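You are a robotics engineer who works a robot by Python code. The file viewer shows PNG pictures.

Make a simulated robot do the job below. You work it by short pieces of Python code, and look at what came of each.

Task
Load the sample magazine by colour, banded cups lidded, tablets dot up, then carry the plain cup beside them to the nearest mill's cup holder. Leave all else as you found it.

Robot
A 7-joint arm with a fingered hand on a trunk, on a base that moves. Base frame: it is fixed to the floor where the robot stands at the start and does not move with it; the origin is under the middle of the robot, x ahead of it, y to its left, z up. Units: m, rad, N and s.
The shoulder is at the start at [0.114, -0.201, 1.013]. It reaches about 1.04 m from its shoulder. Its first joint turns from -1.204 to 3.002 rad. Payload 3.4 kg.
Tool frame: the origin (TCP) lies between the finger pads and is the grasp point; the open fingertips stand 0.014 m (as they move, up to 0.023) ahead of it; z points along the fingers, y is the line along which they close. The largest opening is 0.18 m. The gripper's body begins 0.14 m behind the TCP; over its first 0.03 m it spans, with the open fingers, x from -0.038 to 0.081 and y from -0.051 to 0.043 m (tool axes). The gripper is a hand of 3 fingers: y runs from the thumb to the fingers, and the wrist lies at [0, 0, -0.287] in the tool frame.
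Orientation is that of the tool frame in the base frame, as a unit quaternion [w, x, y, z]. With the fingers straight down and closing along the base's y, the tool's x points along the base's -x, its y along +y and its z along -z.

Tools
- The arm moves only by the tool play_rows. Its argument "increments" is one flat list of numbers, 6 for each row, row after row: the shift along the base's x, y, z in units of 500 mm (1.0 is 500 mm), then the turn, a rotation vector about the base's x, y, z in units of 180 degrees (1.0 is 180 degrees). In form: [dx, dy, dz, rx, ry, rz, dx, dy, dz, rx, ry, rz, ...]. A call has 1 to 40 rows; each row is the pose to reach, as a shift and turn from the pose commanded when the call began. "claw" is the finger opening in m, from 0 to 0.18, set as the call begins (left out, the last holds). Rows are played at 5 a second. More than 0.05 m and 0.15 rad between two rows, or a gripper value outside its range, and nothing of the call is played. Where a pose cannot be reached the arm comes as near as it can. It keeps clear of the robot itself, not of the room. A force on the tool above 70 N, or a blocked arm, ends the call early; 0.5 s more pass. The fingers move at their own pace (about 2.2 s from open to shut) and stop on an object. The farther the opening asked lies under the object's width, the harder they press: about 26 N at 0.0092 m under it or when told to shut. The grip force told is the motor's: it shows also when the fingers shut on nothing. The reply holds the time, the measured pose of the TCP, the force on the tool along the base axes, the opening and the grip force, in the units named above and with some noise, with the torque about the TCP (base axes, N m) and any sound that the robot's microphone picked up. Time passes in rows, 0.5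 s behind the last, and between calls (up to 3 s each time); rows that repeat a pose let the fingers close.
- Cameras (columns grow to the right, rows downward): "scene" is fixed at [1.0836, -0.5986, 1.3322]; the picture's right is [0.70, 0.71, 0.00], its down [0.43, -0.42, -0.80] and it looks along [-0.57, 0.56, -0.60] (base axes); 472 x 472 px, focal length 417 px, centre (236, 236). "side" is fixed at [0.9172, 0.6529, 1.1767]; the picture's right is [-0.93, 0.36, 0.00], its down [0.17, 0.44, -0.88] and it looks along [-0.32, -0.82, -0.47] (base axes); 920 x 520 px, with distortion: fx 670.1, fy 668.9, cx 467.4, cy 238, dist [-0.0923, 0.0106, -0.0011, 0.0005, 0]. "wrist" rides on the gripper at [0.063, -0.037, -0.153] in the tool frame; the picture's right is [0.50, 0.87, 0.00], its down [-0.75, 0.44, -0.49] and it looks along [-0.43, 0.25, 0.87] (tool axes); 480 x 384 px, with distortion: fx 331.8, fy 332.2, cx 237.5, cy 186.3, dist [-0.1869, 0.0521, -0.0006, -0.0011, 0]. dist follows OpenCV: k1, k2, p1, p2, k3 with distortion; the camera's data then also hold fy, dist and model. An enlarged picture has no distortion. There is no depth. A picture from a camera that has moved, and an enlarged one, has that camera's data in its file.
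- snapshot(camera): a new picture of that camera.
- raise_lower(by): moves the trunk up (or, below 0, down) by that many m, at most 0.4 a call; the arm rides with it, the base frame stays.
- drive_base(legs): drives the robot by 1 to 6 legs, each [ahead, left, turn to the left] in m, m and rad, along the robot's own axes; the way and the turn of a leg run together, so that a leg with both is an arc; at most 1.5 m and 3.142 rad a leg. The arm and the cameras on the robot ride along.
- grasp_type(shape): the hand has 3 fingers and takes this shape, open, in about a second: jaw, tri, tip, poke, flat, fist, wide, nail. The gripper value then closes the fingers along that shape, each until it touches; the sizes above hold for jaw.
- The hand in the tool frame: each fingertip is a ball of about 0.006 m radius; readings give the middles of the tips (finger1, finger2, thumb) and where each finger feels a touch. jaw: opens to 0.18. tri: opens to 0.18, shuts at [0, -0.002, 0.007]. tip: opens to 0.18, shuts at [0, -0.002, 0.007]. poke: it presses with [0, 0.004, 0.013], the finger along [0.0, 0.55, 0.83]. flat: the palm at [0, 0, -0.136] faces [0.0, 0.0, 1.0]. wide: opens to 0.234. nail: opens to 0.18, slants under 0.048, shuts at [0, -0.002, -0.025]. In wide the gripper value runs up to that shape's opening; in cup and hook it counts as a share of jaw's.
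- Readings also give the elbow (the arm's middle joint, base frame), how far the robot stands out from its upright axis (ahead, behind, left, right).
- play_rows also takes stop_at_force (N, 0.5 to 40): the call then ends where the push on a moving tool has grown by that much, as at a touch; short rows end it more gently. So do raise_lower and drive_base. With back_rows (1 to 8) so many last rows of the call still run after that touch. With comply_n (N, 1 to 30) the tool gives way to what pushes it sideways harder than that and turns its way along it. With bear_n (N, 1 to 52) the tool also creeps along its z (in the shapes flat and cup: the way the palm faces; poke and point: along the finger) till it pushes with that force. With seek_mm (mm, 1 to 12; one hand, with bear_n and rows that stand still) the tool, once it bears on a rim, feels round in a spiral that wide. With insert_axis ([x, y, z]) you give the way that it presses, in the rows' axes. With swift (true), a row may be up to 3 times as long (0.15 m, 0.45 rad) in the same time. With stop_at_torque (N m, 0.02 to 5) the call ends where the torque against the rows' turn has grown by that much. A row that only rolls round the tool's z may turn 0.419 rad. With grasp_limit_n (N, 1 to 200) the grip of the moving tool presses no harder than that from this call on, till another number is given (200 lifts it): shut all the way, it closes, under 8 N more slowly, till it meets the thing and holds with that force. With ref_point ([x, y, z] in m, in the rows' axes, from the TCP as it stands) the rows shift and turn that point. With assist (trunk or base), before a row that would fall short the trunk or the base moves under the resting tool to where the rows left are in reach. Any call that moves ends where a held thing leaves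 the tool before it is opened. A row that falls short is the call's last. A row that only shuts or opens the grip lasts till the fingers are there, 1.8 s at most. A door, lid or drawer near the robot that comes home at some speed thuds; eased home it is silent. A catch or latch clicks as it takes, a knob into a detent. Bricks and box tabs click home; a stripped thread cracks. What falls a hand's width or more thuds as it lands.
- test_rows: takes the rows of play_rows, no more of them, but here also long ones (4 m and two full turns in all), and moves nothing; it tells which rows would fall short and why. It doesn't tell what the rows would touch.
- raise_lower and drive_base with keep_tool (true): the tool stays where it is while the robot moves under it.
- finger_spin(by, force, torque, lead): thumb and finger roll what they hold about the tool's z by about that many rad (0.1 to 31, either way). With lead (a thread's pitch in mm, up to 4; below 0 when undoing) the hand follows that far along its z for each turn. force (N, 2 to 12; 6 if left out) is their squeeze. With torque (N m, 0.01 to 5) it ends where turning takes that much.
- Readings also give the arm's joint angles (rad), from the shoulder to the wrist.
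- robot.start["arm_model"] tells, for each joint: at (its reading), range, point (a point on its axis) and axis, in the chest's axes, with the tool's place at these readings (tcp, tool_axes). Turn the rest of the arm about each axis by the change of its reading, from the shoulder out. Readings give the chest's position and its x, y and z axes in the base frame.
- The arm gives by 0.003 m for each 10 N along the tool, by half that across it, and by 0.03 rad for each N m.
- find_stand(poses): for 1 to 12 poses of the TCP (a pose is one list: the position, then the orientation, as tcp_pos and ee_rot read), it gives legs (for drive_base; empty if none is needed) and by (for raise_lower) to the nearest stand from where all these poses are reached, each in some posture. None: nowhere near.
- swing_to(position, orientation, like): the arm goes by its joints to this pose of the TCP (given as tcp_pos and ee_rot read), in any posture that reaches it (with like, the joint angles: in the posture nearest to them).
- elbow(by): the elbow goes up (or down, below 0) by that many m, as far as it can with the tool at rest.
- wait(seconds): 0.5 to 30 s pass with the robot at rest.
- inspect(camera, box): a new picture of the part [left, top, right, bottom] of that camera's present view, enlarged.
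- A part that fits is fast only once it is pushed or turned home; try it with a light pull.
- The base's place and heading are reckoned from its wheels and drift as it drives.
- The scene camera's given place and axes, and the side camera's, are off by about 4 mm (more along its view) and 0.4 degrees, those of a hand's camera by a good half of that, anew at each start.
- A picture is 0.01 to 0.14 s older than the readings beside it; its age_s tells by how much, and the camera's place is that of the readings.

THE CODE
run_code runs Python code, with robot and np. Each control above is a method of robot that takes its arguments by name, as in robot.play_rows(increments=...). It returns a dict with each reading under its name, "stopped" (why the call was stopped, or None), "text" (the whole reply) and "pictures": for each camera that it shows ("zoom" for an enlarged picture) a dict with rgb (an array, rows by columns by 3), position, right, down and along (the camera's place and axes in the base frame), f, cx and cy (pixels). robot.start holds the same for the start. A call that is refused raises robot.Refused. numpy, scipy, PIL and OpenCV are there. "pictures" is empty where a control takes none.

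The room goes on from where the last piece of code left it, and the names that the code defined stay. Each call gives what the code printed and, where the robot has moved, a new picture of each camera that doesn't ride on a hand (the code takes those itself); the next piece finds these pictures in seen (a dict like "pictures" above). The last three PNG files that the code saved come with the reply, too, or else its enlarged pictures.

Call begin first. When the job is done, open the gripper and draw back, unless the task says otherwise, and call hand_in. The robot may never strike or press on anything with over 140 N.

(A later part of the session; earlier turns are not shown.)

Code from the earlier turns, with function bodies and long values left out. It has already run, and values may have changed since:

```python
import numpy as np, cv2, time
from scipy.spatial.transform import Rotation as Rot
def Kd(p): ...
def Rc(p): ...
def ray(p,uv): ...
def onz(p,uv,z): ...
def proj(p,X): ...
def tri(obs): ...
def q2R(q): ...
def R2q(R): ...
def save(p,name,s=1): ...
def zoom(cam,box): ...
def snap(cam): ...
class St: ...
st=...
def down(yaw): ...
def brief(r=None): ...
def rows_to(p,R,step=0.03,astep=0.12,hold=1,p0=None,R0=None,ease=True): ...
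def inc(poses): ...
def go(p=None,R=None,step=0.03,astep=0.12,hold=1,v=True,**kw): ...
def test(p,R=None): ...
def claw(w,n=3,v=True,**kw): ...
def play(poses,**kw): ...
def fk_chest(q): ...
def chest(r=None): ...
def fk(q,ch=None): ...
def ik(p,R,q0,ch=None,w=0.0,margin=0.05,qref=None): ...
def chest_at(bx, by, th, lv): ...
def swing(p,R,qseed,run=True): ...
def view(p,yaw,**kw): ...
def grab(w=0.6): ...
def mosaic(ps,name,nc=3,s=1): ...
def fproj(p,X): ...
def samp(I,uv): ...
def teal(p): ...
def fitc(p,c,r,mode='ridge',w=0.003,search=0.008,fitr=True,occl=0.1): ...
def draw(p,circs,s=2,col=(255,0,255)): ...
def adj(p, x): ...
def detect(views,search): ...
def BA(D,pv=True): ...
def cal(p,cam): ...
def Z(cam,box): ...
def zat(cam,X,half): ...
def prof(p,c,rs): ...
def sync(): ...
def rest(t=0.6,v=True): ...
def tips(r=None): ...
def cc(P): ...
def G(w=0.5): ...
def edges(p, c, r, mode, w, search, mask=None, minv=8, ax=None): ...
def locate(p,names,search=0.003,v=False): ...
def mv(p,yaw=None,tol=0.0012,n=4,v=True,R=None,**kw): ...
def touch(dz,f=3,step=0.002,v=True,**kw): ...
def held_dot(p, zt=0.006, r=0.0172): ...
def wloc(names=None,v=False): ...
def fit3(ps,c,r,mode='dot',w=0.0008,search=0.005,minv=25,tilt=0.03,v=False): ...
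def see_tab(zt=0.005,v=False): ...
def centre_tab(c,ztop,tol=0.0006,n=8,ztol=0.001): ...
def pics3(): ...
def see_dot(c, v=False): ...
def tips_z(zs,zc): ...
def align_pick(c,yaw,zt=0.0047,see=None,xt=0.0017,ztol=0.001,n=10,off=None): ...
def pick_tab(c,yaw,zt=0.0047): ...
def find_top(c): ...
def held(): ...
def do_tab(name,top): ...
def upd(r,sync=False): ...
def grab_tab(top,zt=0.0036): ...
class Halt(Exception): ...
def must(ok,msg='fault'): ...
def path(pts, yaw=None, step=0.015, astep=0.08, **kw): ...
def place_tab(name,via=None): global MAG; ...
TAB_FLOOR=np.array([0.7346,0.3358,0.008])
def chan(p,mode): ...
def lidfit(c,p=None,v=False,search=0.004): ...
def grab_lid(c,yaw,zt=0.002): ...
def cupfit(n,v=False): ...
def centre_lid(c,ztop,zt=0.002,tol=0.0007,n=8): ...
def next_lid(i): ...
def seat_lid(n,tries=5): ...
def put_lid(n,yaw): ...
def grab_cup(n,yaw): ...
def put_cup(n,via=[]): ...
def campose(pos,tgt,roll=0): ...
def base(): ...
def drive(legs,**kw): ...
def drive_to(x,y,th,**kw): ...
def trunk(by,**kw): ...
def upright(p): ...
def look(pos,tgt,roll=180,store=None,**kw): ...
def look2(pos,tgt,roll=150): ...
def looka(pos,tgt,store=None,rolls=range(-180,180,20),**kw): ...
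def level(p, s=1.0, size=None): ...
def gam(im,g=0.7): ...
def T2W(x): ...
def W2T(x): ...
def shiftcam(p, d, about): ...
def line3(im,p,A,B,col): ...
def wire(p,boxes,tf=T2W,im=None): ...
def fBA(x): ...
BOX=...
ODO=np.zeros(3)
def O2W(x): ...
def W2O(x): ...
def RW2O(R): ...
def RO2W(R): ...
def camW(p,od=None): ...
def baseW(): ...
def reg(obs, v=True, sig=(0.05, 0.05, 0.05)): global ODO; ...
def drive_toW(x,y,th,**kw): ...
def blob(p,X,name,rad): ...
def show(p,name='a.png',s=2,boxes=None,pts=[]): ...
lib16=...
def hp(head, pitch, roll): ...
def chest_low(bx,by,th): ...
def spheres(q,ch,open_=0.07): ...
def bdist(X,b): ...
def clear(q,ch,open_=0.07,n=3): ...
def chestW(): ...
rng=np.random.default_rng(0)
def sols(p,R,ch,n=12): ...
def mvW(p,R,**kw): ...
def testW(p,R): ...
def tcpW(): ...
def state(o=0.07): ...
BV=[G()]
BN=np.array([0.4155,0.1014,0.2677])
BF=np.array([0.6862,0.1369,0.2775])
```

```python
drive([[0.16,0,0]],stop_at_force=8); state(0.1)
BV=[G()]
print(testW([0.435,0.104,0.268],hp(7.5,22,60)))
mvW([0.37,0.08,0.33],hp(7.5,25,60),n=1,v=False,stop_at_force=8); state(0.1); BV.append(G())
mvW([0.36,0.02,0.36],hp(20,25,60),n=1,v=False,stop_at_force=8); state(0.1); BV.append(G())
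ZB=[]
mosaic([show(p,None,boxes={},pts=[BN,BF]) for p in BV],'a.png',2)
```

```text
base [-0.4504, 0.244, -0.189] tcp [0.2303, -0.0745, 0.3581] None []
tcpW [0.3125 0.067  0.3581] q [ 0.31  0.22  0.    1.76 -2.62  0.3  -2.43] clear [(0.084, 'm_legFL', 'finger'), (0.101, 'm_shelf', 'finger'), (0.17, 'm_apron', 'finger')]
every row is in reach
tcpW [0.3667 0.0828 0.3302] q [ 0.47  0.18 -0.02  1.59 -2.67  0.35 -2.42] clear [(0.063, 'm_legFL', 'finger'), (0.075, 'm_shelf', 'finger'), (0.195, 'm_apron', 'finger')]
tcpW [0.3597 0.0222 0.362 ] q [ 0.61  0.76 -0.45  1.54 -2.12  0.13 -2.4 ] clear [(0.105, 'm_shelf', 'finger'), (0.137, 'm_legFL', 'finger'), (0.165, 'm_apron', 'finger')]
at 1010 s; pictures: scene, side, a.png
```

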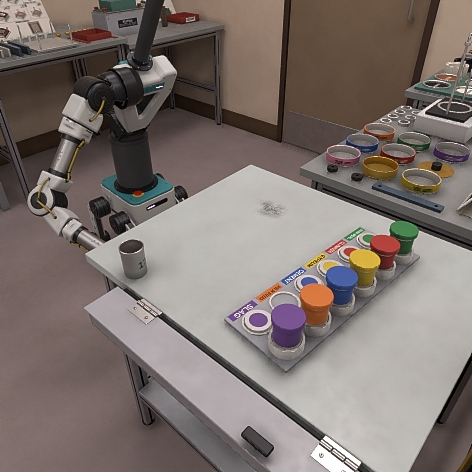

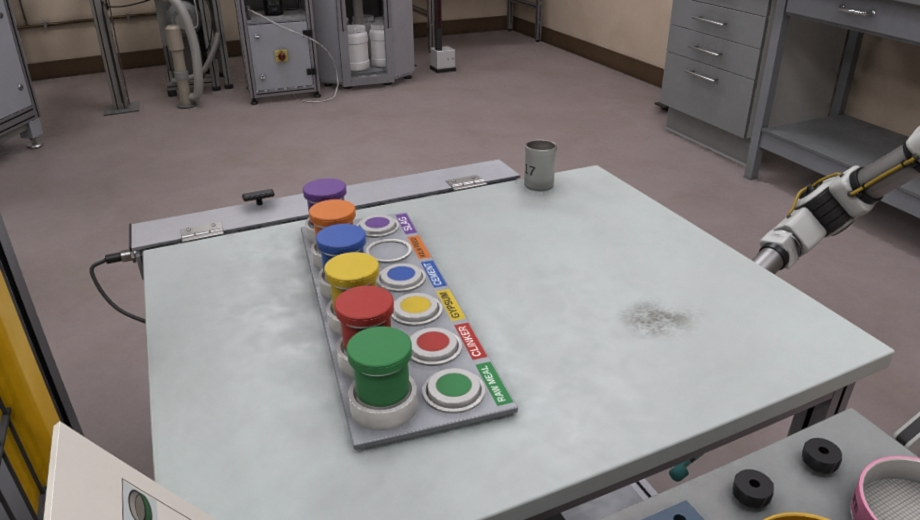

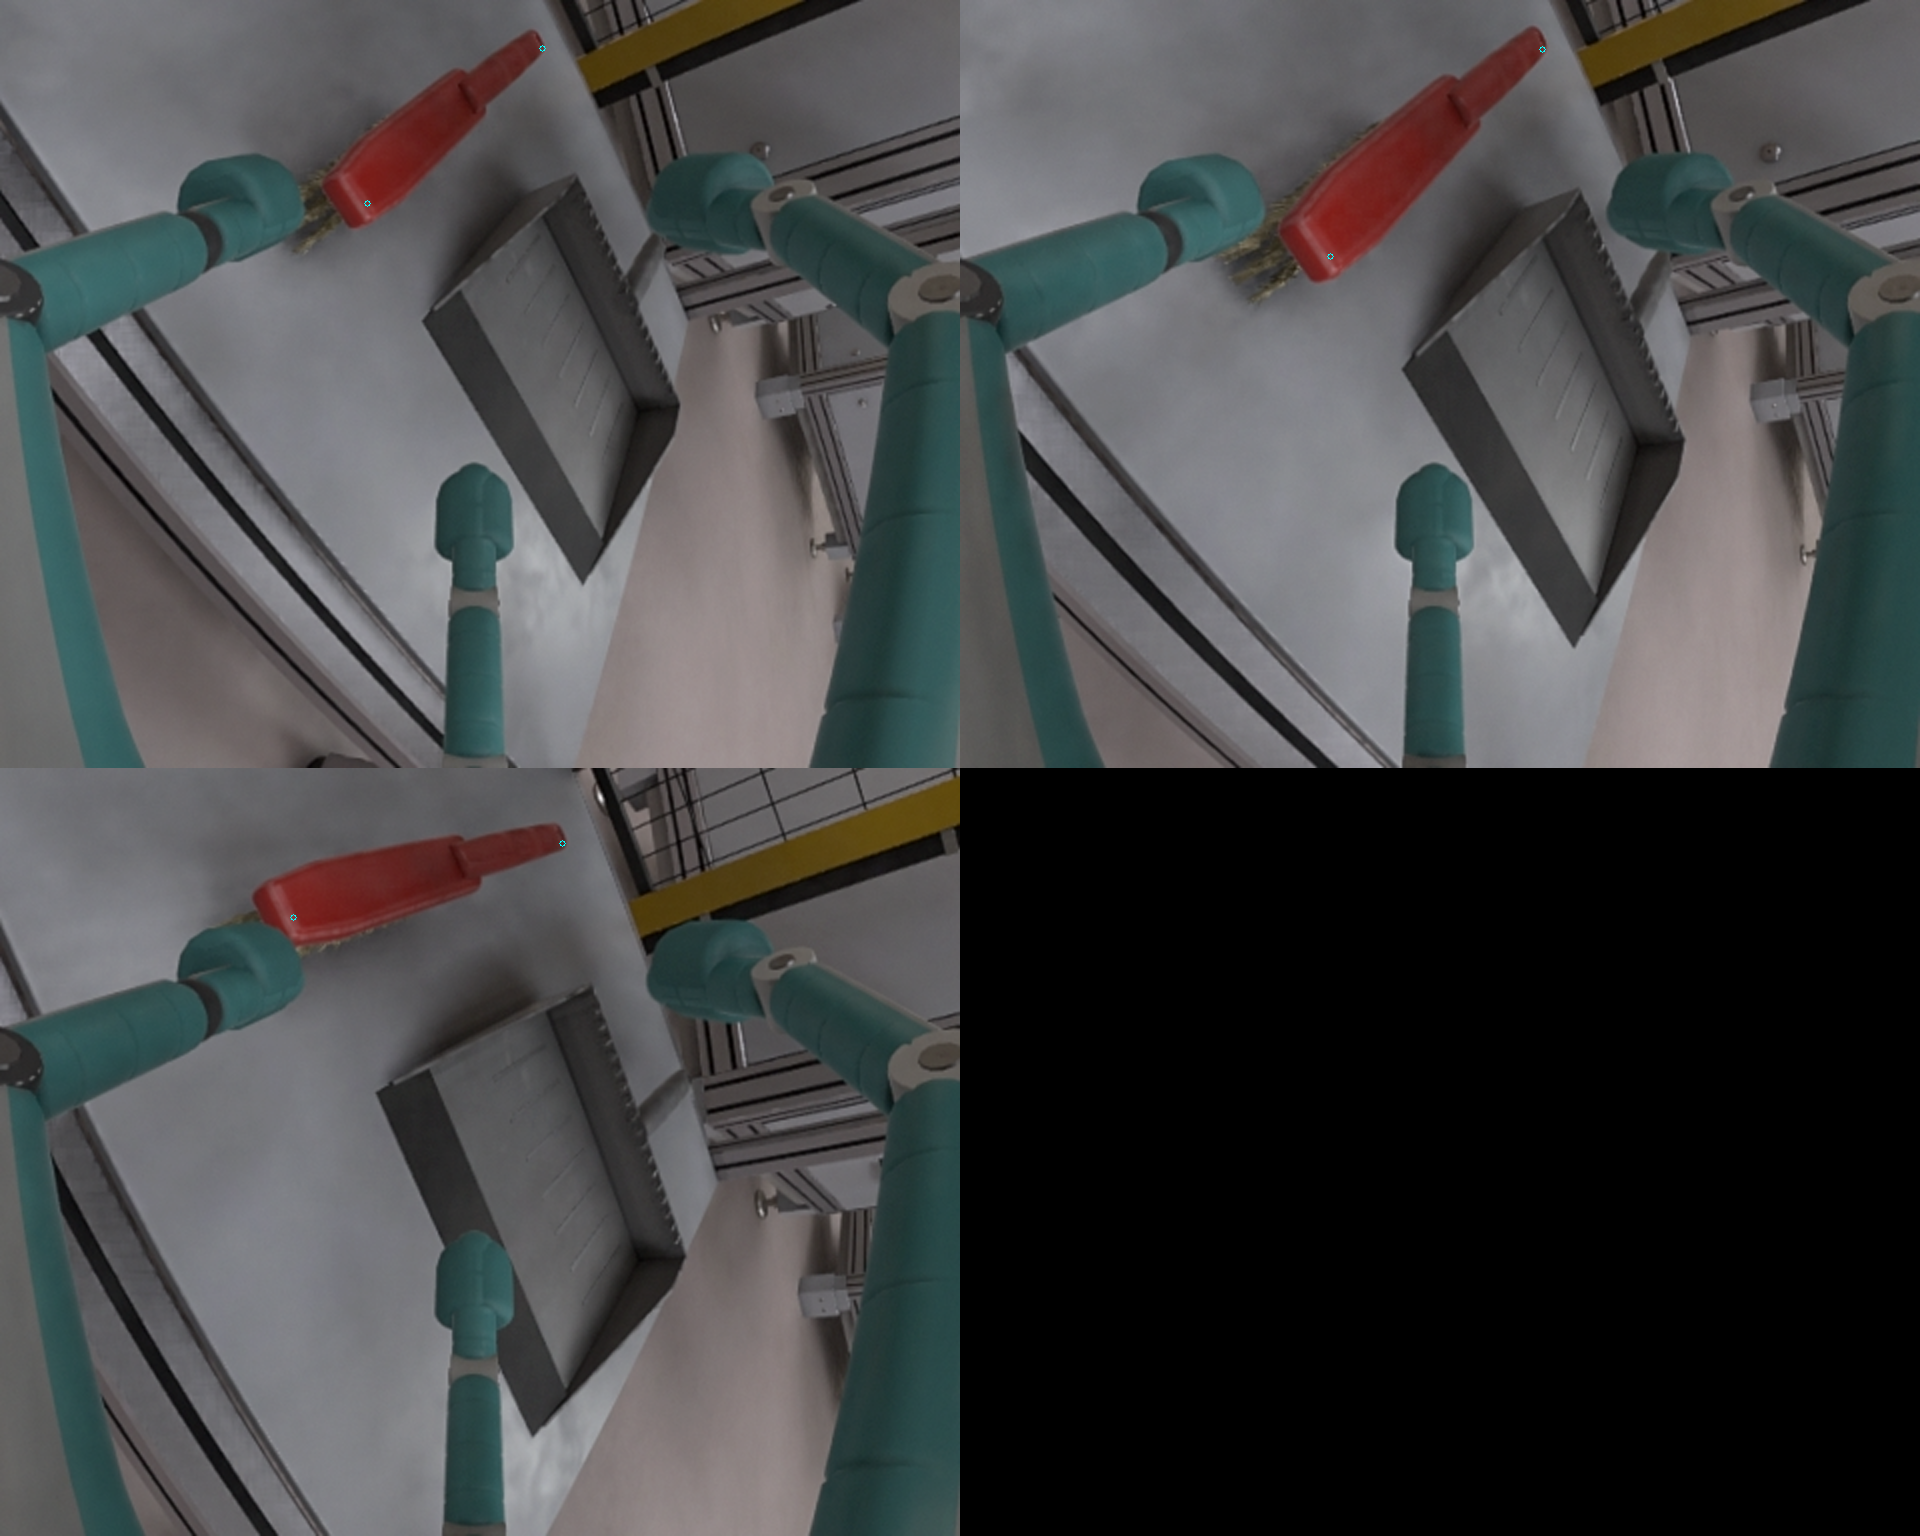

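```python
def T3(pics,uvs,s=2): return tri([(camW(p),np.array(u)/s) for p,u in zip(pics,uvs) if u is not None])
bn,e=T3(BV,[(348,197),(351,245),(282,143)]); print('near top',bn,e)
bf,e=T3(BV,[(539,38),(579,36),(561,66)]); print('far',bf,e)
bj,e=T3(BV,[(471,94),(500,103),(461,90)]); print('junction',bj,e)
dp,e=T3(BV,[(424,320),(444,368),(377,325)]); print('pan',dp,e)
a,e=T3(BV,[(334,172),(332,216),(268,114)]); b_,e2=T3(BV,[(364,222),(371,274),(298,172)]); print(a,b_,e,e2,np.linalg.norm(a-b_))
print(np.degrees(np.arctan2(*(bf-bn)[[1,0]])),np.linalg.norm(bf-bn))
z=cal(zoom('wrist',[90,0,300,168]),'wrist'); save(gam(z['rgb']),'a.png',2)
```

```text
near top [0.4201 0.1078 0.2573] [0.0011 0.0005 0.0008]
far [0.6943 0.1457 0.2761] [0.0003 0.0007 0.0004]
junction [0.5581 0.1276 0.2681] [0.0011 0.0014 0.0007]
pan [0.4929 0.0196 0.2045] [0.0003 0.001  0.0008]
[0.4173 0.1204 0.2588] [0.4226 0.0945 0.2569] [0.0007 0.0003 0.0005] [0.0015 0.0004 0.0013] 0.026533528720915998
7.8684664805979185 0.2774720390451322
at 1010 s; pictures: a.png
```

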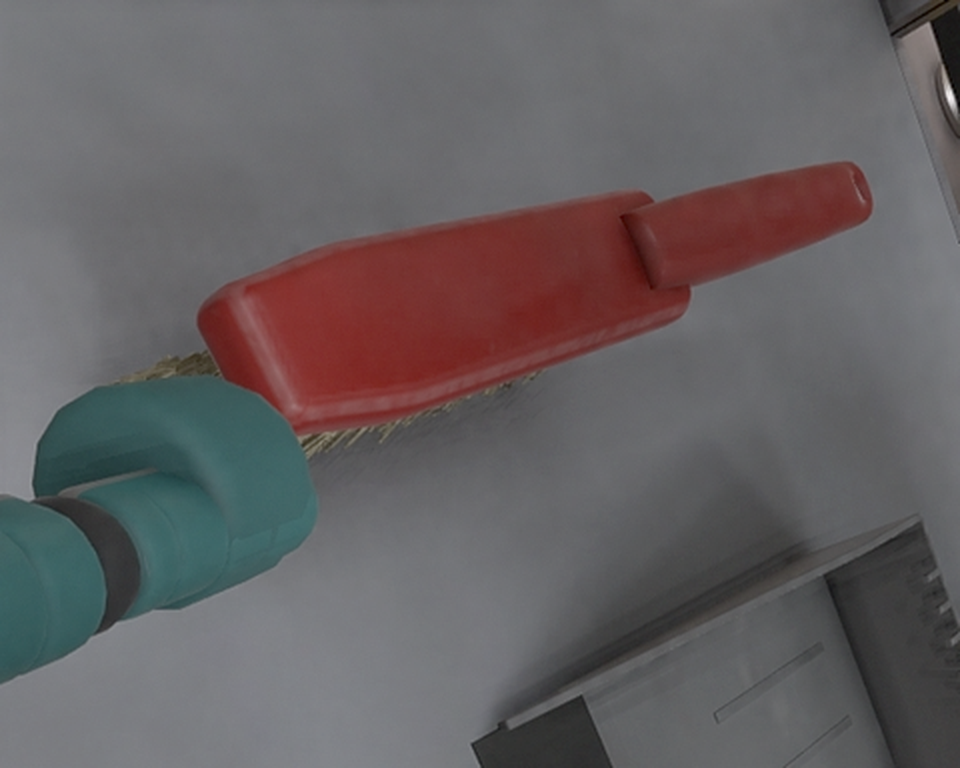

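```python
BR0=dict(near=bn.copy(),far=bf.copy(),odo=ODO.copy())
RB=hp(7.9,22,60); bd=np.array([np.cos(np.radians(7.9)),np.sin(np.radians(7.9)),0])
g=bn+bd*0.020; g[2]=0.251; GB=g.copy()
BOX['m_shelf'][5]=0.205
must(mvW(g-bd*0.07+[0,0,0.03],RB,n=1,v=False,stop_at_force=6,claw=0.066)); state(0.066)
must(mvW(g-bd*0.045+[0,0,0.002],RB,n=2,v=False,stop_at_force=4,step=0.01)); state(0.066)
p1=G()
ok=mvW(g,RB,n=2,v=True,stop_at_force=3,step=0.006,tol=0.002); state(0.066)
p2=G(); mosaic([gam(p1['rgb']),gam(p2['rgb'])],'a.png',2,2)
```

```text
tcpW [0.3676 0.1022 0.2797] q [ 0.52  0.21 -0.17  1.34 -2.52  0.06 -2.52] clear [(0.042, 'm_shelf', 'finger'), (0.057, 'm_legFL', 'finger'), (0.214, 's_legFR', 'finger')]
tcpW [0.3941 0.1049 0.2525] q [ 0.63  0.24 -0.27  1.16 -2.51 -0.04 -2.46] clear [(0.015, 'm_shelf', 'finger'), (0.05, 'm_legFL', 'cam'), (0.201, 's_legFR', 'finger')]
t 1022.3 pos [0.3656, -0.0547, 0.2514] dp [2.  1.  0.4] dR [ 0.004 -0.004  0.001] F [-0.2, -0.5, 0.3] T [-0.01, 0.02, 0.0] gap 0.0649 gf 0.1 stop None
tcpW [0.4417 0.1119 0.2514] q [ 0.78  0.23 -0.34  1.   -2.51 -0.06 -2.4 ] clear [(0.013, 'm_shelf', 'finger'), (0.041, 'm_legFL', 'cam'), (0.188, 's_legFR', 'finger')]
at 1023 s; pictures: scene, side, a.png
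```

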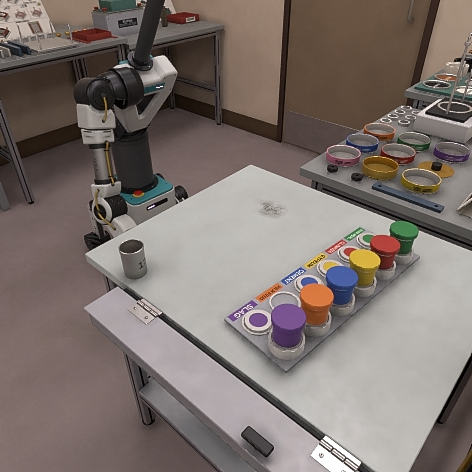

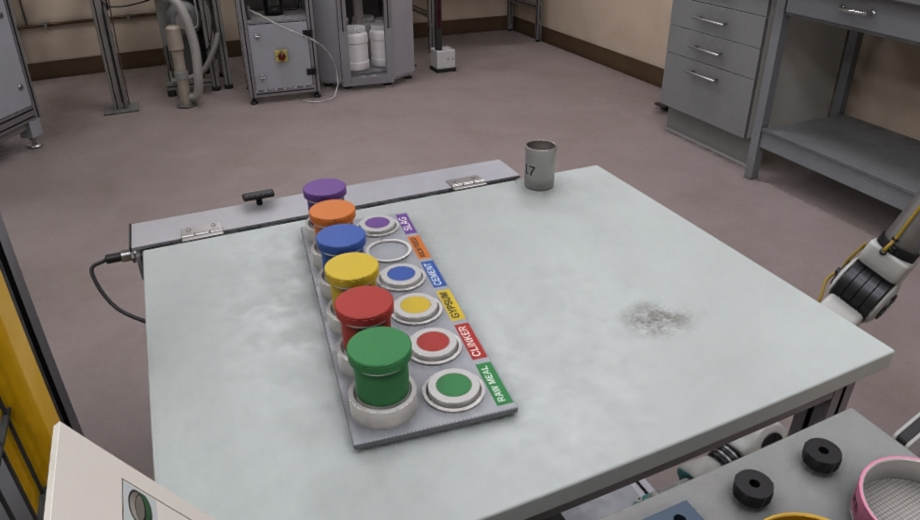

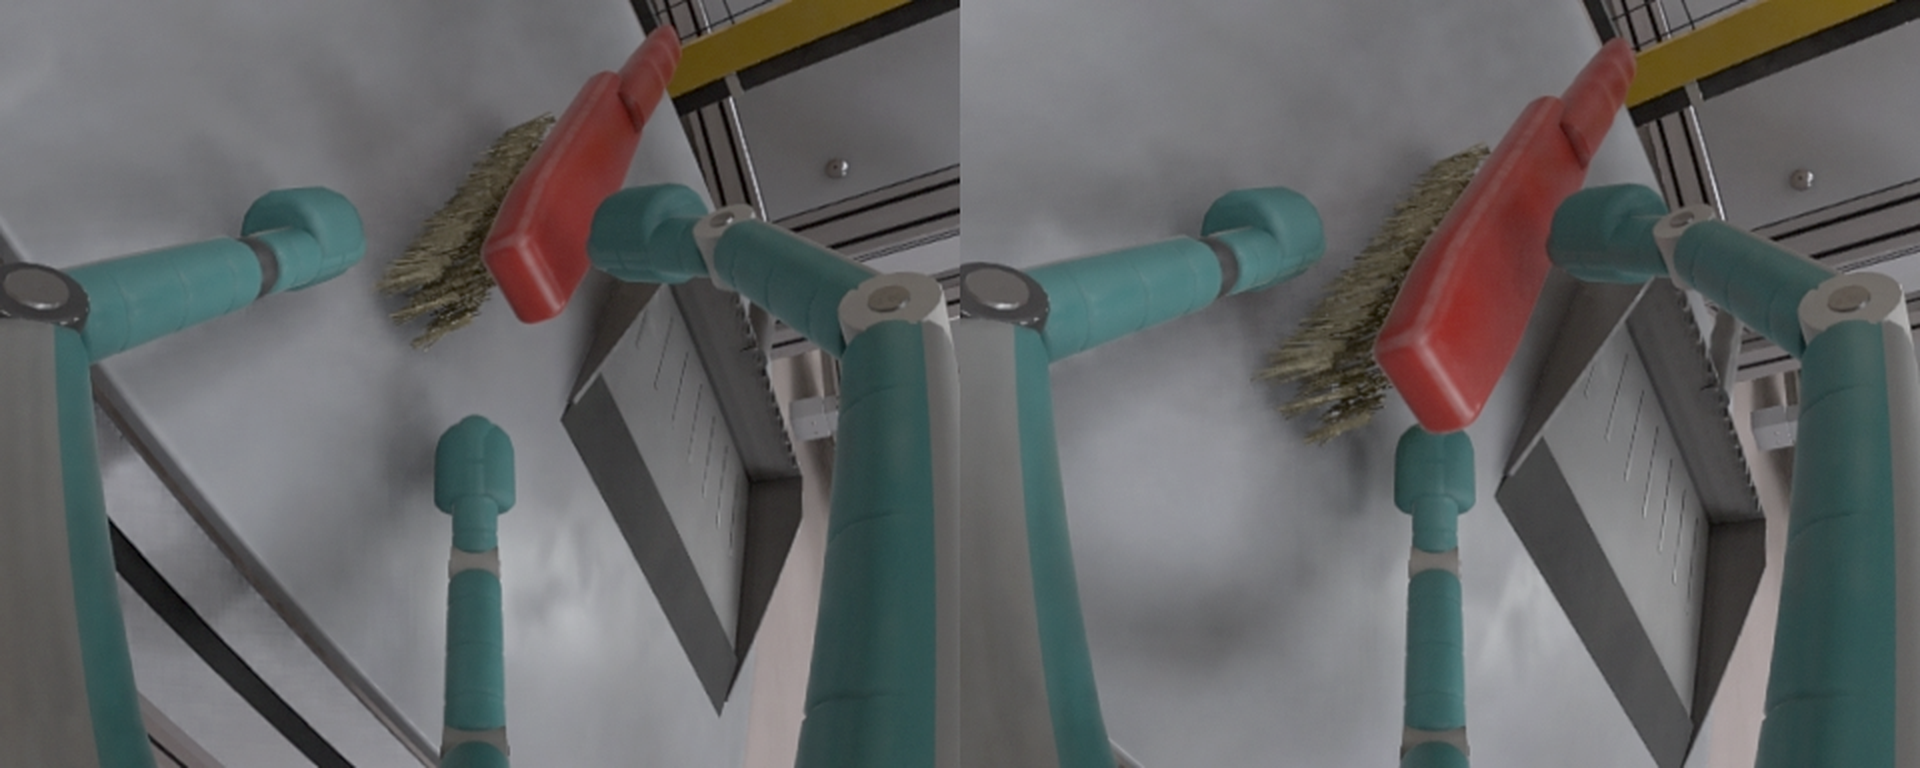

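```python
r=claw(0.0,n=10,grasp_limit_n=10); print(r['fingertips'],O2W(tips()))
p1=G()
r=touch(0.012,f=5,step=0.002); rest(1.0); print(st.r['fingertips'])
p2=G(); mosaic([gam(p1['rgb']),gam(p2['rgb'])],'a.png',2,2)
```

```text
t 1026.6 pos [0.366, -0.0548, 0.2516] dp [2.4 0.9 0.6] dR [ 0.004 -0.003  0.004] F [1.5, 0.1, 1.4] T [0.02, -0.03, -0.04] gap 0.0269 gf 9.9 stop None touch: [[0.0189, 0.011, 0.0083], [-0.0099, 0.0042, 0.0069], [-0.0026, -0.0133, 0.007]]
[[0.0225, 0.013, 0.0072], [-0.0123, 0.0086, 0.0066], [0.0009, -0.0158, 0.0057]] [[0.4583 0.1141 0.273 ]
 [0.4477 0.099  0.2432]
 [0.4427 0.1263 0.2429]]
t 1028.8 pos [0.363, -0.055, 0.2625] dp [-0.6  0.7 -0.5] dR [ 0.005 -0.001  0.002] F [-0.2, -0.2, -1.9] T [0.02, 0.05, 0.03] gap 0.0261 gf 9.9 stop None touch: [[0.0172, 0.0099, 0.0078], [-0.0109, 0.0034, 0.0071], [-0.0022, -0.0147, 0.0067]]
t 1029.8 pos [0.363, -0.0547, 0.2626] dp [-0.6  1.  -0.4] dR [ 0.003 -0.001  0.002] F [0.4, -0.3, -0.7] T [0.02, 0.07, 0.0] gap 0.026 gf 9.8 stop None touch: [[0.0174, 0.0106, 0.0076], [-0.0116, 0.0026, 0.0073], [-0.0017, -0.0139, 0.007]]
[[0.0211, 0.0105, 0.0072], [-0.0129, 0.0062, 0.0074], [-0.0005, -0.0169, 0.0056]]
at 1030 s; pictures: scene, side, a.png
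```

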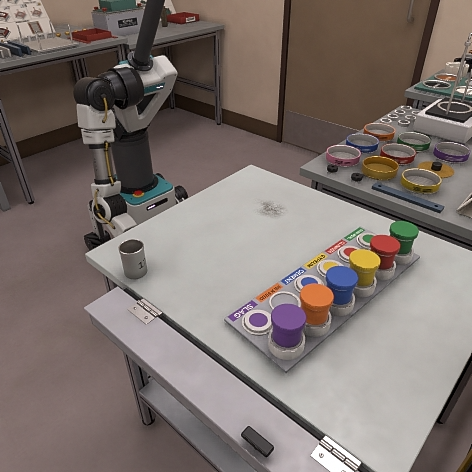

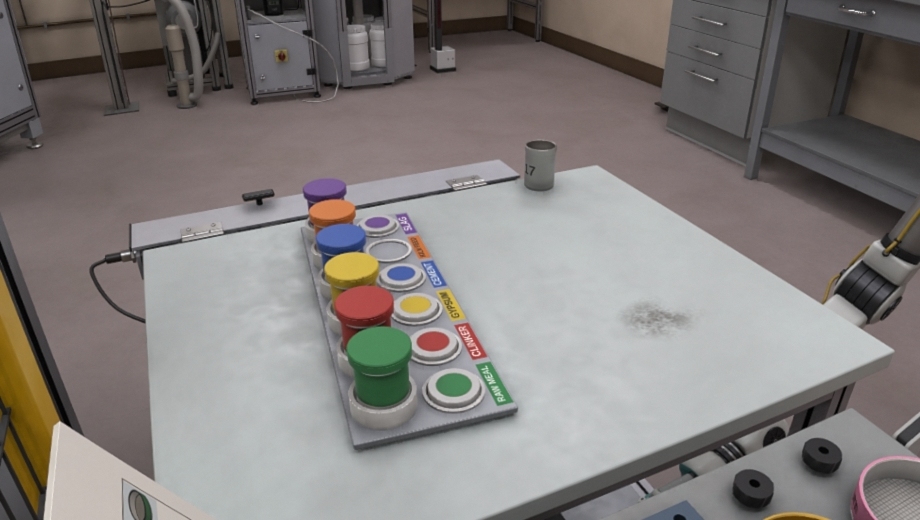

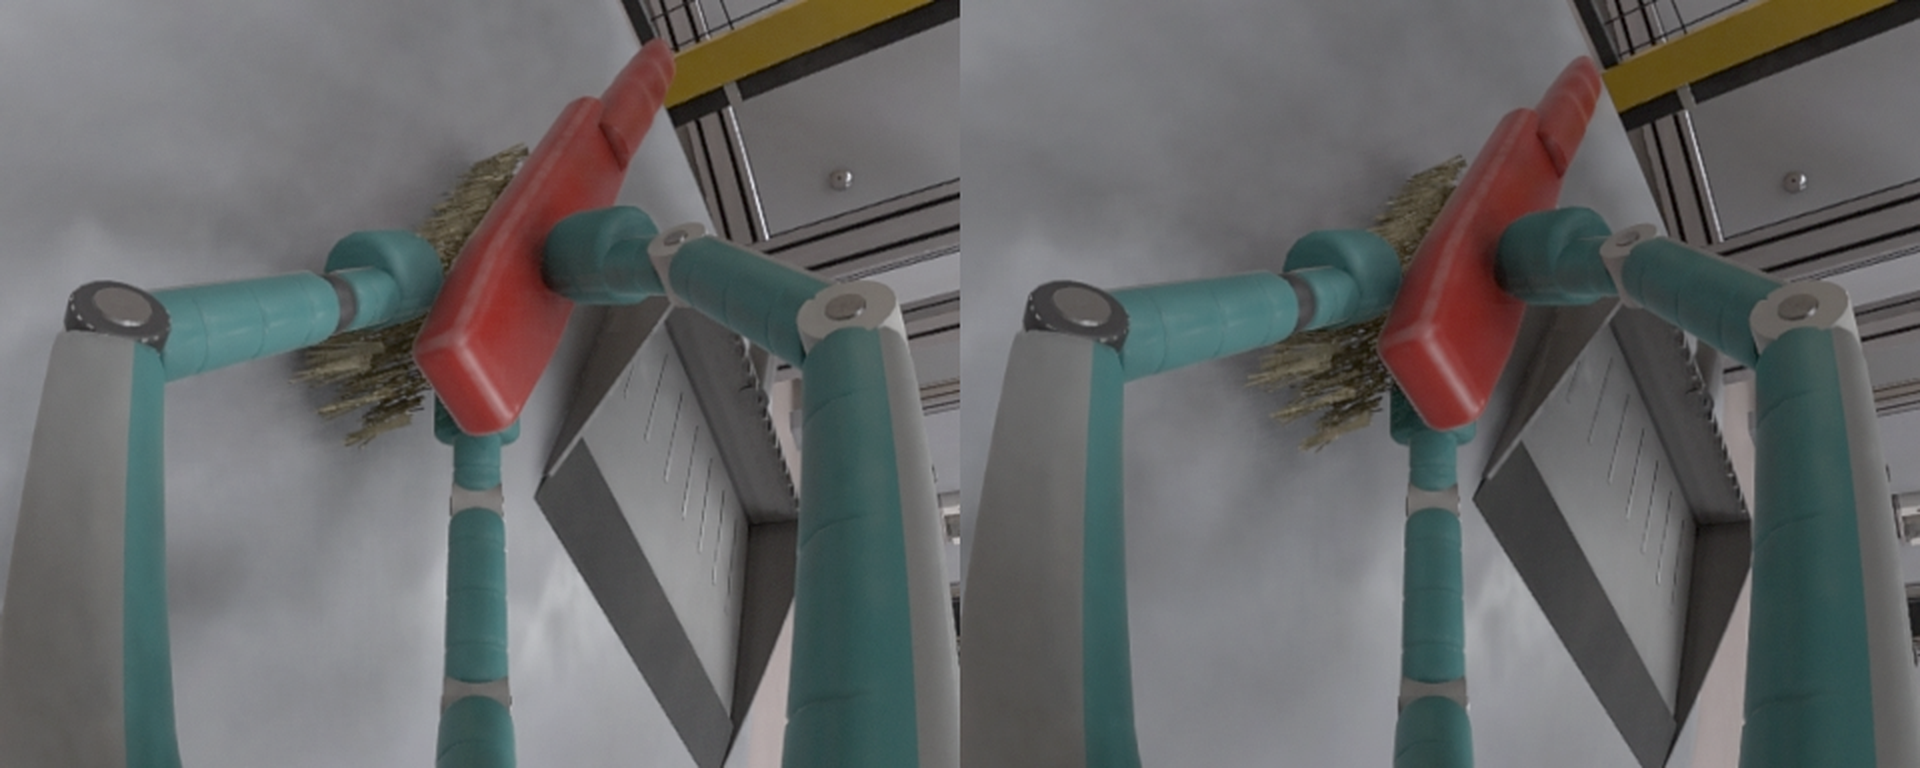

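```python
r=claw(0.0,n=5,grasp_limit_n=26); print(r['fingertips'])
ps=[G()]
r=go(st.p+[0,0,0.025],step=0.004); ps.append(G(1.0)); brief()
r=go(st.p+[0,0,0.025],step=0.004); ps.append(G(1.0)); brief(); ps.append(G(3.0)); brief()
mosaic([gam(p['rgb']) for p in ps],'a.png',2,1.6)
```

```text
t 1031.4 pos [0.3632, -0.0548, 0.2627] dp [-0.4  0.9 -0.3] dR [ 0.003 -0.001  0.002] F [0.8, -0.3, -1.6] T [0.02, -0.05, -0.02] gap 0.0262 gf 25.6 stop None touch: [[0.0156, 0.0077, 0.0067], [-0.0106, 0.0039, 0.0071], [-0.0021, -0.0132, 0.0062]]
[[0.0197, 0.0109, 0.006], [-0.0116, 0.006, 0.0072], [0.0001, -0.0146, 0.0061]]
t 1034.7 pos [0.3642, -0.0542, 0.288] dp [ 0.6  1.5 -0. ] dR [-0.001  0.001  0.004] F [-0.7, 0.4, -3.1] T [0.02, 0.15, -0.02] gap 0.0253 gf 26.1 stop None touch: [[0.0142, 0.0081, 0.0059], [-0.0124, 0.0032, 0.0071], [-0.0009, -0.012, 0.0062]]
t 1035.7 pos [0.3641, -0.0541, 0.2878] dp [ 0.5  1.6 -0.2] dR [0.001 0.002 0.   ] F [0.1, 0.4, -1.5] T [0.02, 0.16, 0.03] gap 0.0256 gf 26.5 stop None touch: [[0.0132, 0.008, 0.006], [-0.0118, 0.0031, 0.0071], [-0.0013, -0.0122, 0.0064]]
t 1038.4 pos [0.3654, -0.0564, 0.3117] dp [ 1.8 -0.7 -1.3] dR [0.001 0.002 0.   ] F [0.2, 0.4, -1.7] T [0.0, 0.21, -0.01] gap 0.0256 gf 25.6 stop None touch: [[0.0136, 0.0082, 0.0064], [-0.0124, 0.0033, 0.007], [-0.0008, -0.013, 0.0059]]
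t 1039.4 pos [0.3653, -0.0563, 0.3115] dp [ 1.7 -0.6 -1.5] dR [0.001 0.002 0.   ] F [-0.6, -0.1, -2.2] T [0.05, 0.17, -0.04] gap 0.0254 gf 26.2 stop None touch: [[0.013, 0.0083, 0.0067], [-0.0127, 0.0021, 0.008], [-0.001, -0.0132, 0.0061]]
t 1042.4 pos [0.3653, -0.0563, 0.3116] dp [ 1.7 -0.6 -1.4] dR [0.001 0.002 0.   ] F [0.1, 0.0, -2.9] T [-0.01, 0.14, -0.01] gap 0.0256 gf 25.7 stop None touch: [[0.013, 0.0075, 0.0063], [-0.0129, 0.0017, 0.008], [-0.0011, -0.0124, 0.0059]]
at 1042 s; pictures: scene, side, a.png
```

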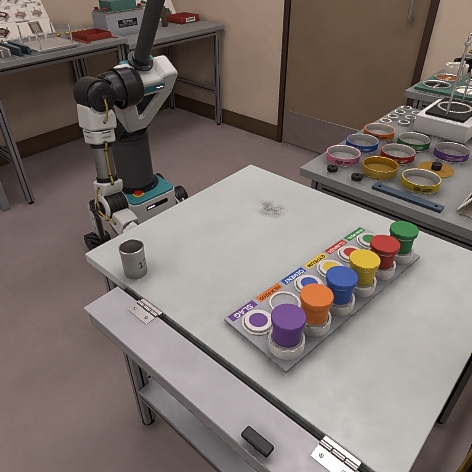

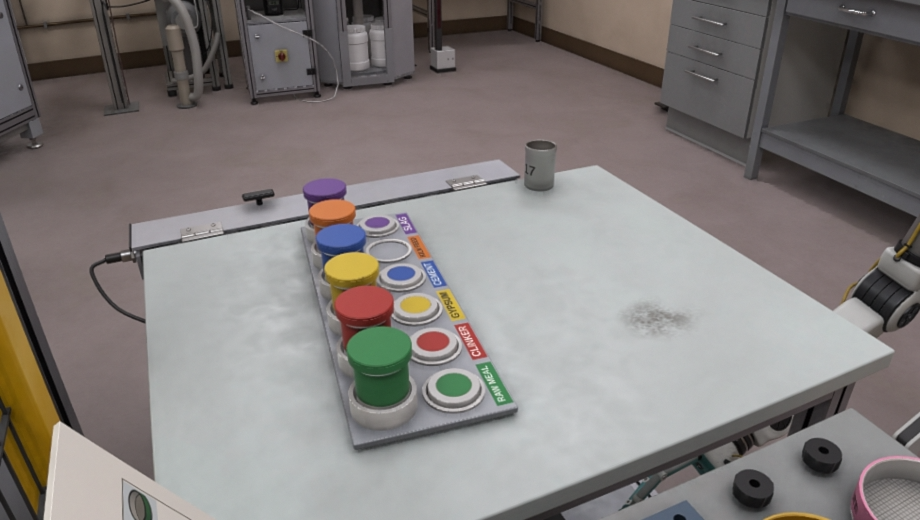

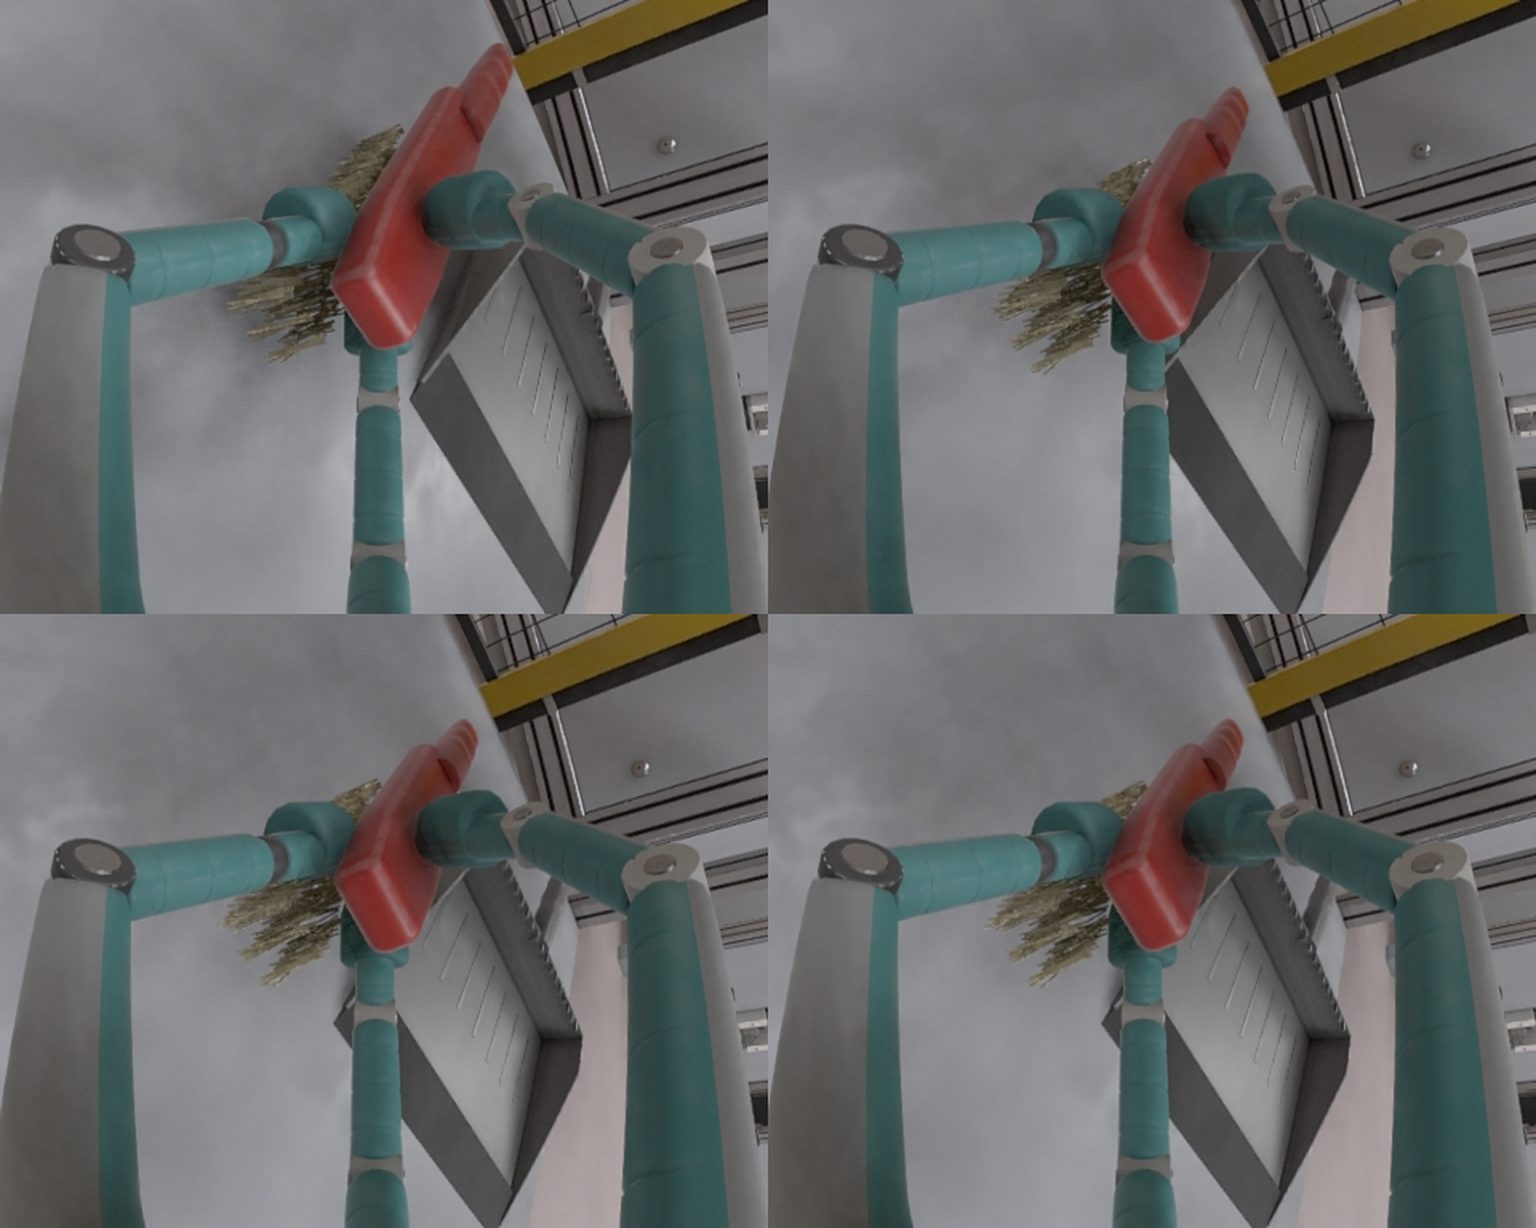

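```python
def tip_tool(p,uv,d=0.254):
    o=p['tR'].inv().apply(p['position']-p['tp']); v=p['tR'].inv().apply(ray(p,uv))
    b=o@v; t=-b+np.sqrt(b*b-o@o+d*d); return o+v*t
def red_tip(p):
    h=cv2.cvtColor(p['rgb'],cv2.COLOR_RGB2HSV).astype(int)
    m=((np.abs((h[...,0]+90)%180-90)<8)&(h[...,1]>110)&(h[...,2]>25)).astype(np.uint8)
    n,lab,stt,cen=cv2.connectedComponentsWithStats(m); i=1+stt[1:,4].argmax(); ys,xs=np.nonzero(lab==i)
    d=np.hypot(xs-238,ys-175); k=d>d.max()-4; return np.array([xs[k].mean()+0.5,ys[k].mean()+0.5])
def tipinfo(p=None):
    p=p or G(); u=red_tip(p); t=tip_tool(p,u); w=O2W(p['tp']+p['tR'].apply(t)); d=w-O2W(p['tp'])
    print('tip px',u.round(1),'tool',t.round(4),'world',w.round(4),'T',W2T(w).round(3),'slope',round(np.degrees(np.arcsin(-d[2]/0.254)),1),'head',round(np.degrees(np.arctan2(d[1],d[0])),1),'T',st.r['ft_torque'],held()); st.tip=t; return p
tipinfo(ps[-1])
B_BRUSH=baseW().copy(); print(B_BRUSH)
path([W2O(tcpW()-bd*0.14)],step=0.012) if False else None
r=go(W2O(tcpW()-bd*0.14),step=0.01,stop_at_force=6); tipinfo(); state(0.03)
drive([[-0.36,-0.04,0]],stop_at_force=6); p=tipinfo(); state(0.03); show(p)
```

```text
tip px [291.4  70.5] tool [0.0357 0.0523 0.246 ] world [0.6925 0.1175 0.272 ] T [ 0.425 -0.183  0.272] slope 9.0 head 1.7 T [-0.01, 0.14, -0.01] 3
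[-0.4161  0.2515  0.0005]
t 1048.9 pos [0.2265, -0.0487, 0.3114] dp [ 1.   0.4 -0.2] dR [0.001 0.002 0.   ] F [0.3, -0.5, -2.9] T [0.02, 0.13, 0.0] gap 0.0256 gf 25.9 stop None touch: [[0.0137, 0.0069, 0.0052], [-0.0132, 0.0017, 0.0083], [-0.0007, -0.0127, 0.0069]]
tip px [290.1  74.7] tool [0.0312 0.0543 0.2462] world [0.5543 0.0948 0.2688] T [ 0.286 -0.199  0.269] slope 9.6 head 0.7 T [0.01, 0.17, -0.01] 3
tcpW [0.3039 0.0916 0.3113] q [ 0.32  0.2  -0.07  1.61 -2.55  0.16 -2.53] clear [(0.083, 'm_shelf', 'finger'), (0.089, 'm_legFL', 'finger'), (0.248, 'm_apron', 'cam')]
base [-0.8043, 0.2703, -0.191] tcp [-0.1322, -0.0223, 0.3122] None []
tip px [287.2  77.4] tool [0.0272 0.0529 0.2469] world [0.1963 0.0533 0.2653] T [-0.074 -0.222  0.265] slope 10.6 head 0.8 T [0.04, 0.16, 0.04] 3
tcpW [-0.0533  0.05    0.3122] q [ 0.32  0.2  -0.07  1.61 -2.55  0.16 -2.53] clear [(0.29, 'floor', 'finger'), (0.346, 'm_shelf', 'finger'), (0.351, 'm_legFL', 'finger')]
at 1059 s; pictures: scene, side, a.png
```

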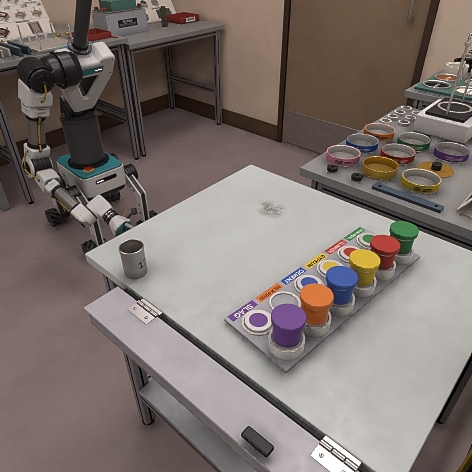

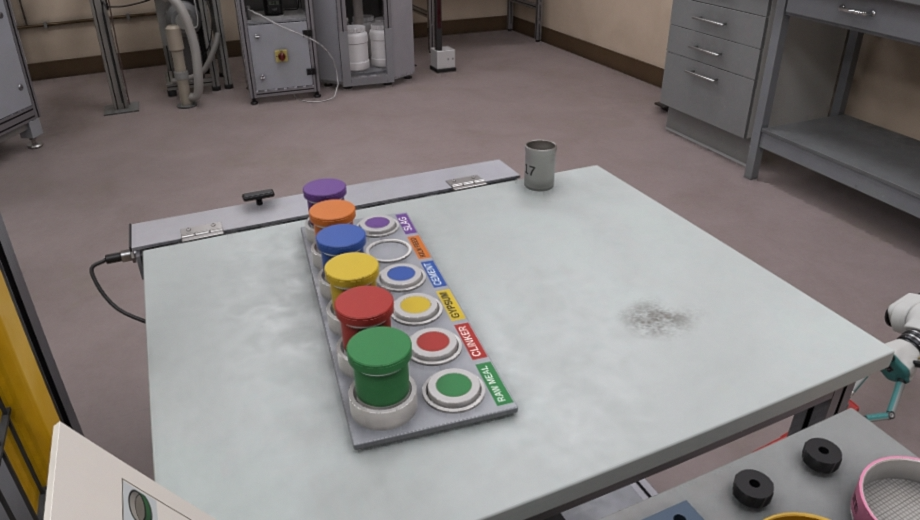

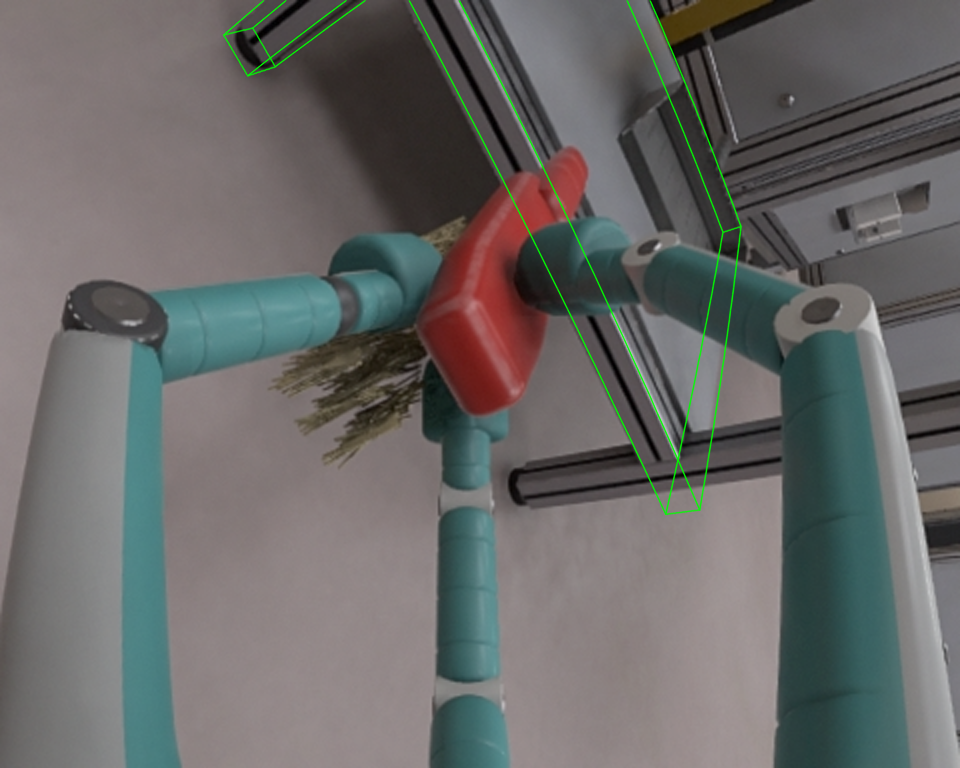

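```python
RK=hp(-25,35,60)
bw=baseW(); pW=np.r_[bw[:2],0]+[0.709,-0.43,0.16]
print(testW(pW,RK))
must(mvW(pW,RK,n=1,v=False,step=0.015,astep=0.04,stop_at_force=8)); tipinfo(); state(0.03)
drive_toW(-0.50,1.07,0.0,stop_at_force=8); p=tipinfo(); state(0.03); print(baseW()); show(p,pts=[TAB_FLOOR]); RV=[p]
```

```text
every row is in reach
tip px [286.1  80.4] tool [0.0233 0.0555 0.2468] world [ 0.1355 -0.3484  0.0587] T [-0.155 -0.62   0.059] slope 23.5 head -34.1 T [0.09, 0.09, -0.01] 3
tcpW [-0.0574 -0.2179  0.1601] q [ 0.55  0.05  0.46  1.1  -2.71  0.12 -2.49] clear [(0.139, 'floor', 'finger'), (0.329, 'm_shelf', 'finger'), (0.504, 'm_legFL', 'cam')]
base [-0.3821, 1.0438, -0.199] tcp [0.2285, 0.4842, 0.1597] None []
tip px [264.9 116.1] tool [-0.0283  0.058   0.2456] world [0.3621 0.4687 0.0234] T [0.113 0.184 0.023] slope 32.5 head -43.1 T [0.1, 0.07, 0.0] 3
tcpW [0.2057 0.615  0.1598] q [ 0.54  0.05  0.46  1.1  -2.71  0.12 -2.48] clear [(0.139, 'floor', 'finger'), (0.248, 's_shelf', 'finger'), (0.292, 's_legFR', 'finger')]
[-0.4995  1.0497 -0.0095]
at 1092 s; pictures: scene, side, a.png
```

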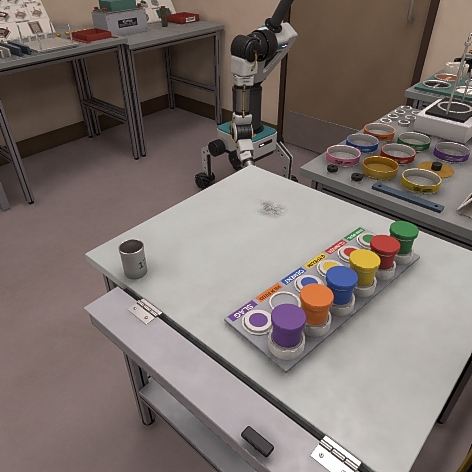

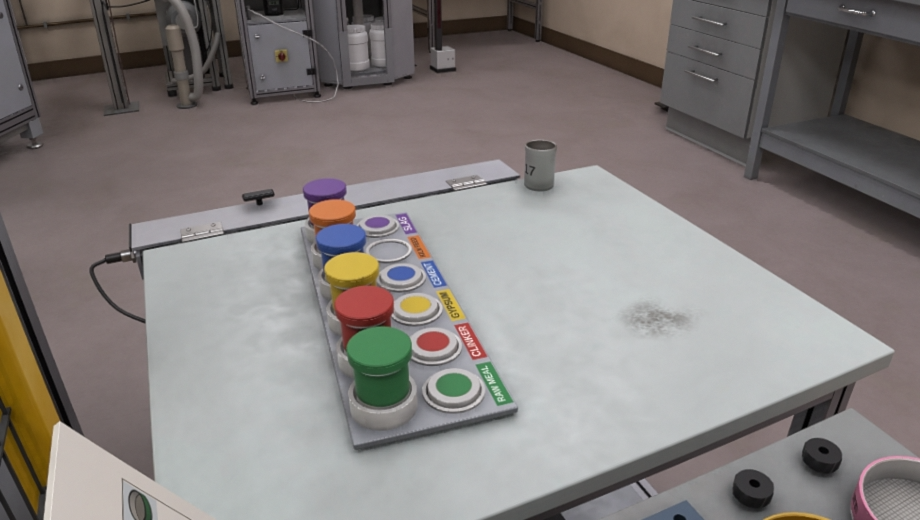

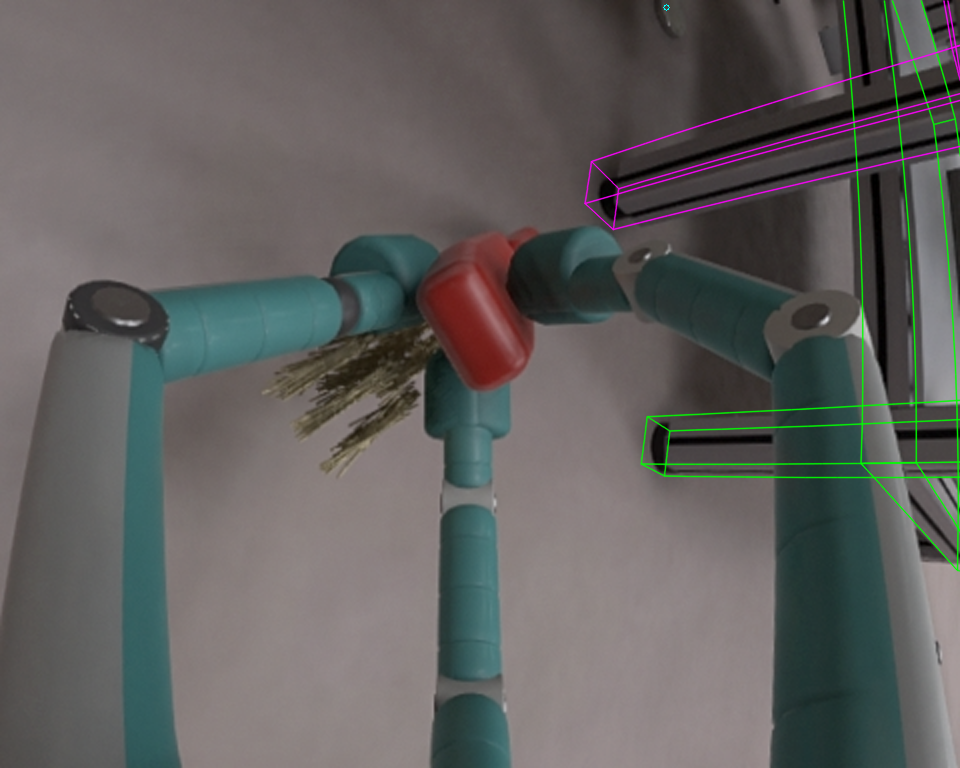

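```python
r=go(st.p+[0,0,-0.02],step=0.004,stop_at_force=4); p=tipinfo(); print(st.r['fingertips'],st.r['touch'],st.r['finger_gap'])
z=cal(zoom('wrist',[160,95,310,215]),'wrist'); save(gam(z['rgb']),'a.png',2)
save(gam(cv2.resize(ps[-1]['rgb'][95:215,160:310],(960,768),interpolation=cv2.INTER_CUBIC)),'b.png')
```

```text
t 1094.2 pos [0.2271, 0.4822, 0.1401] dp [-1.4 -2.   0.4] dR [ 0.004 -0.002  0.   ] F [-0.2, -0.2, -0.4] T [-0.04, -0.05, -0.02] gap 0.0244 gf 26.3 stop None touch: [[0.0107, 0.0059, 0.0052], [-0.0092, 0.0049, 0.0101], [-0.0001, -0.0137, 0.009]]
tip px [258.3 116.1] tool [-0.031   0.0493  0.2472] world [ 0.3617  0.4742 -0.0032] T [ 0.113  0.19  -0.003] slope 34.3 head -41.5 T [-0.07, -0.03, 0.02] 3
[[0.0144, 0.0066, 0.0058], [-0.0093, 0.0055, 0.0045], [-0.0006, -0.0138, 0.0055]] [[0.0116, 0.006, 0.0055], [-0.0098, 0.0051, 0.0103], [0.0008, -0.0148, 0.0096]] 0.0244
at 1095 s; pictures: scene, side, a.png, b.png
```

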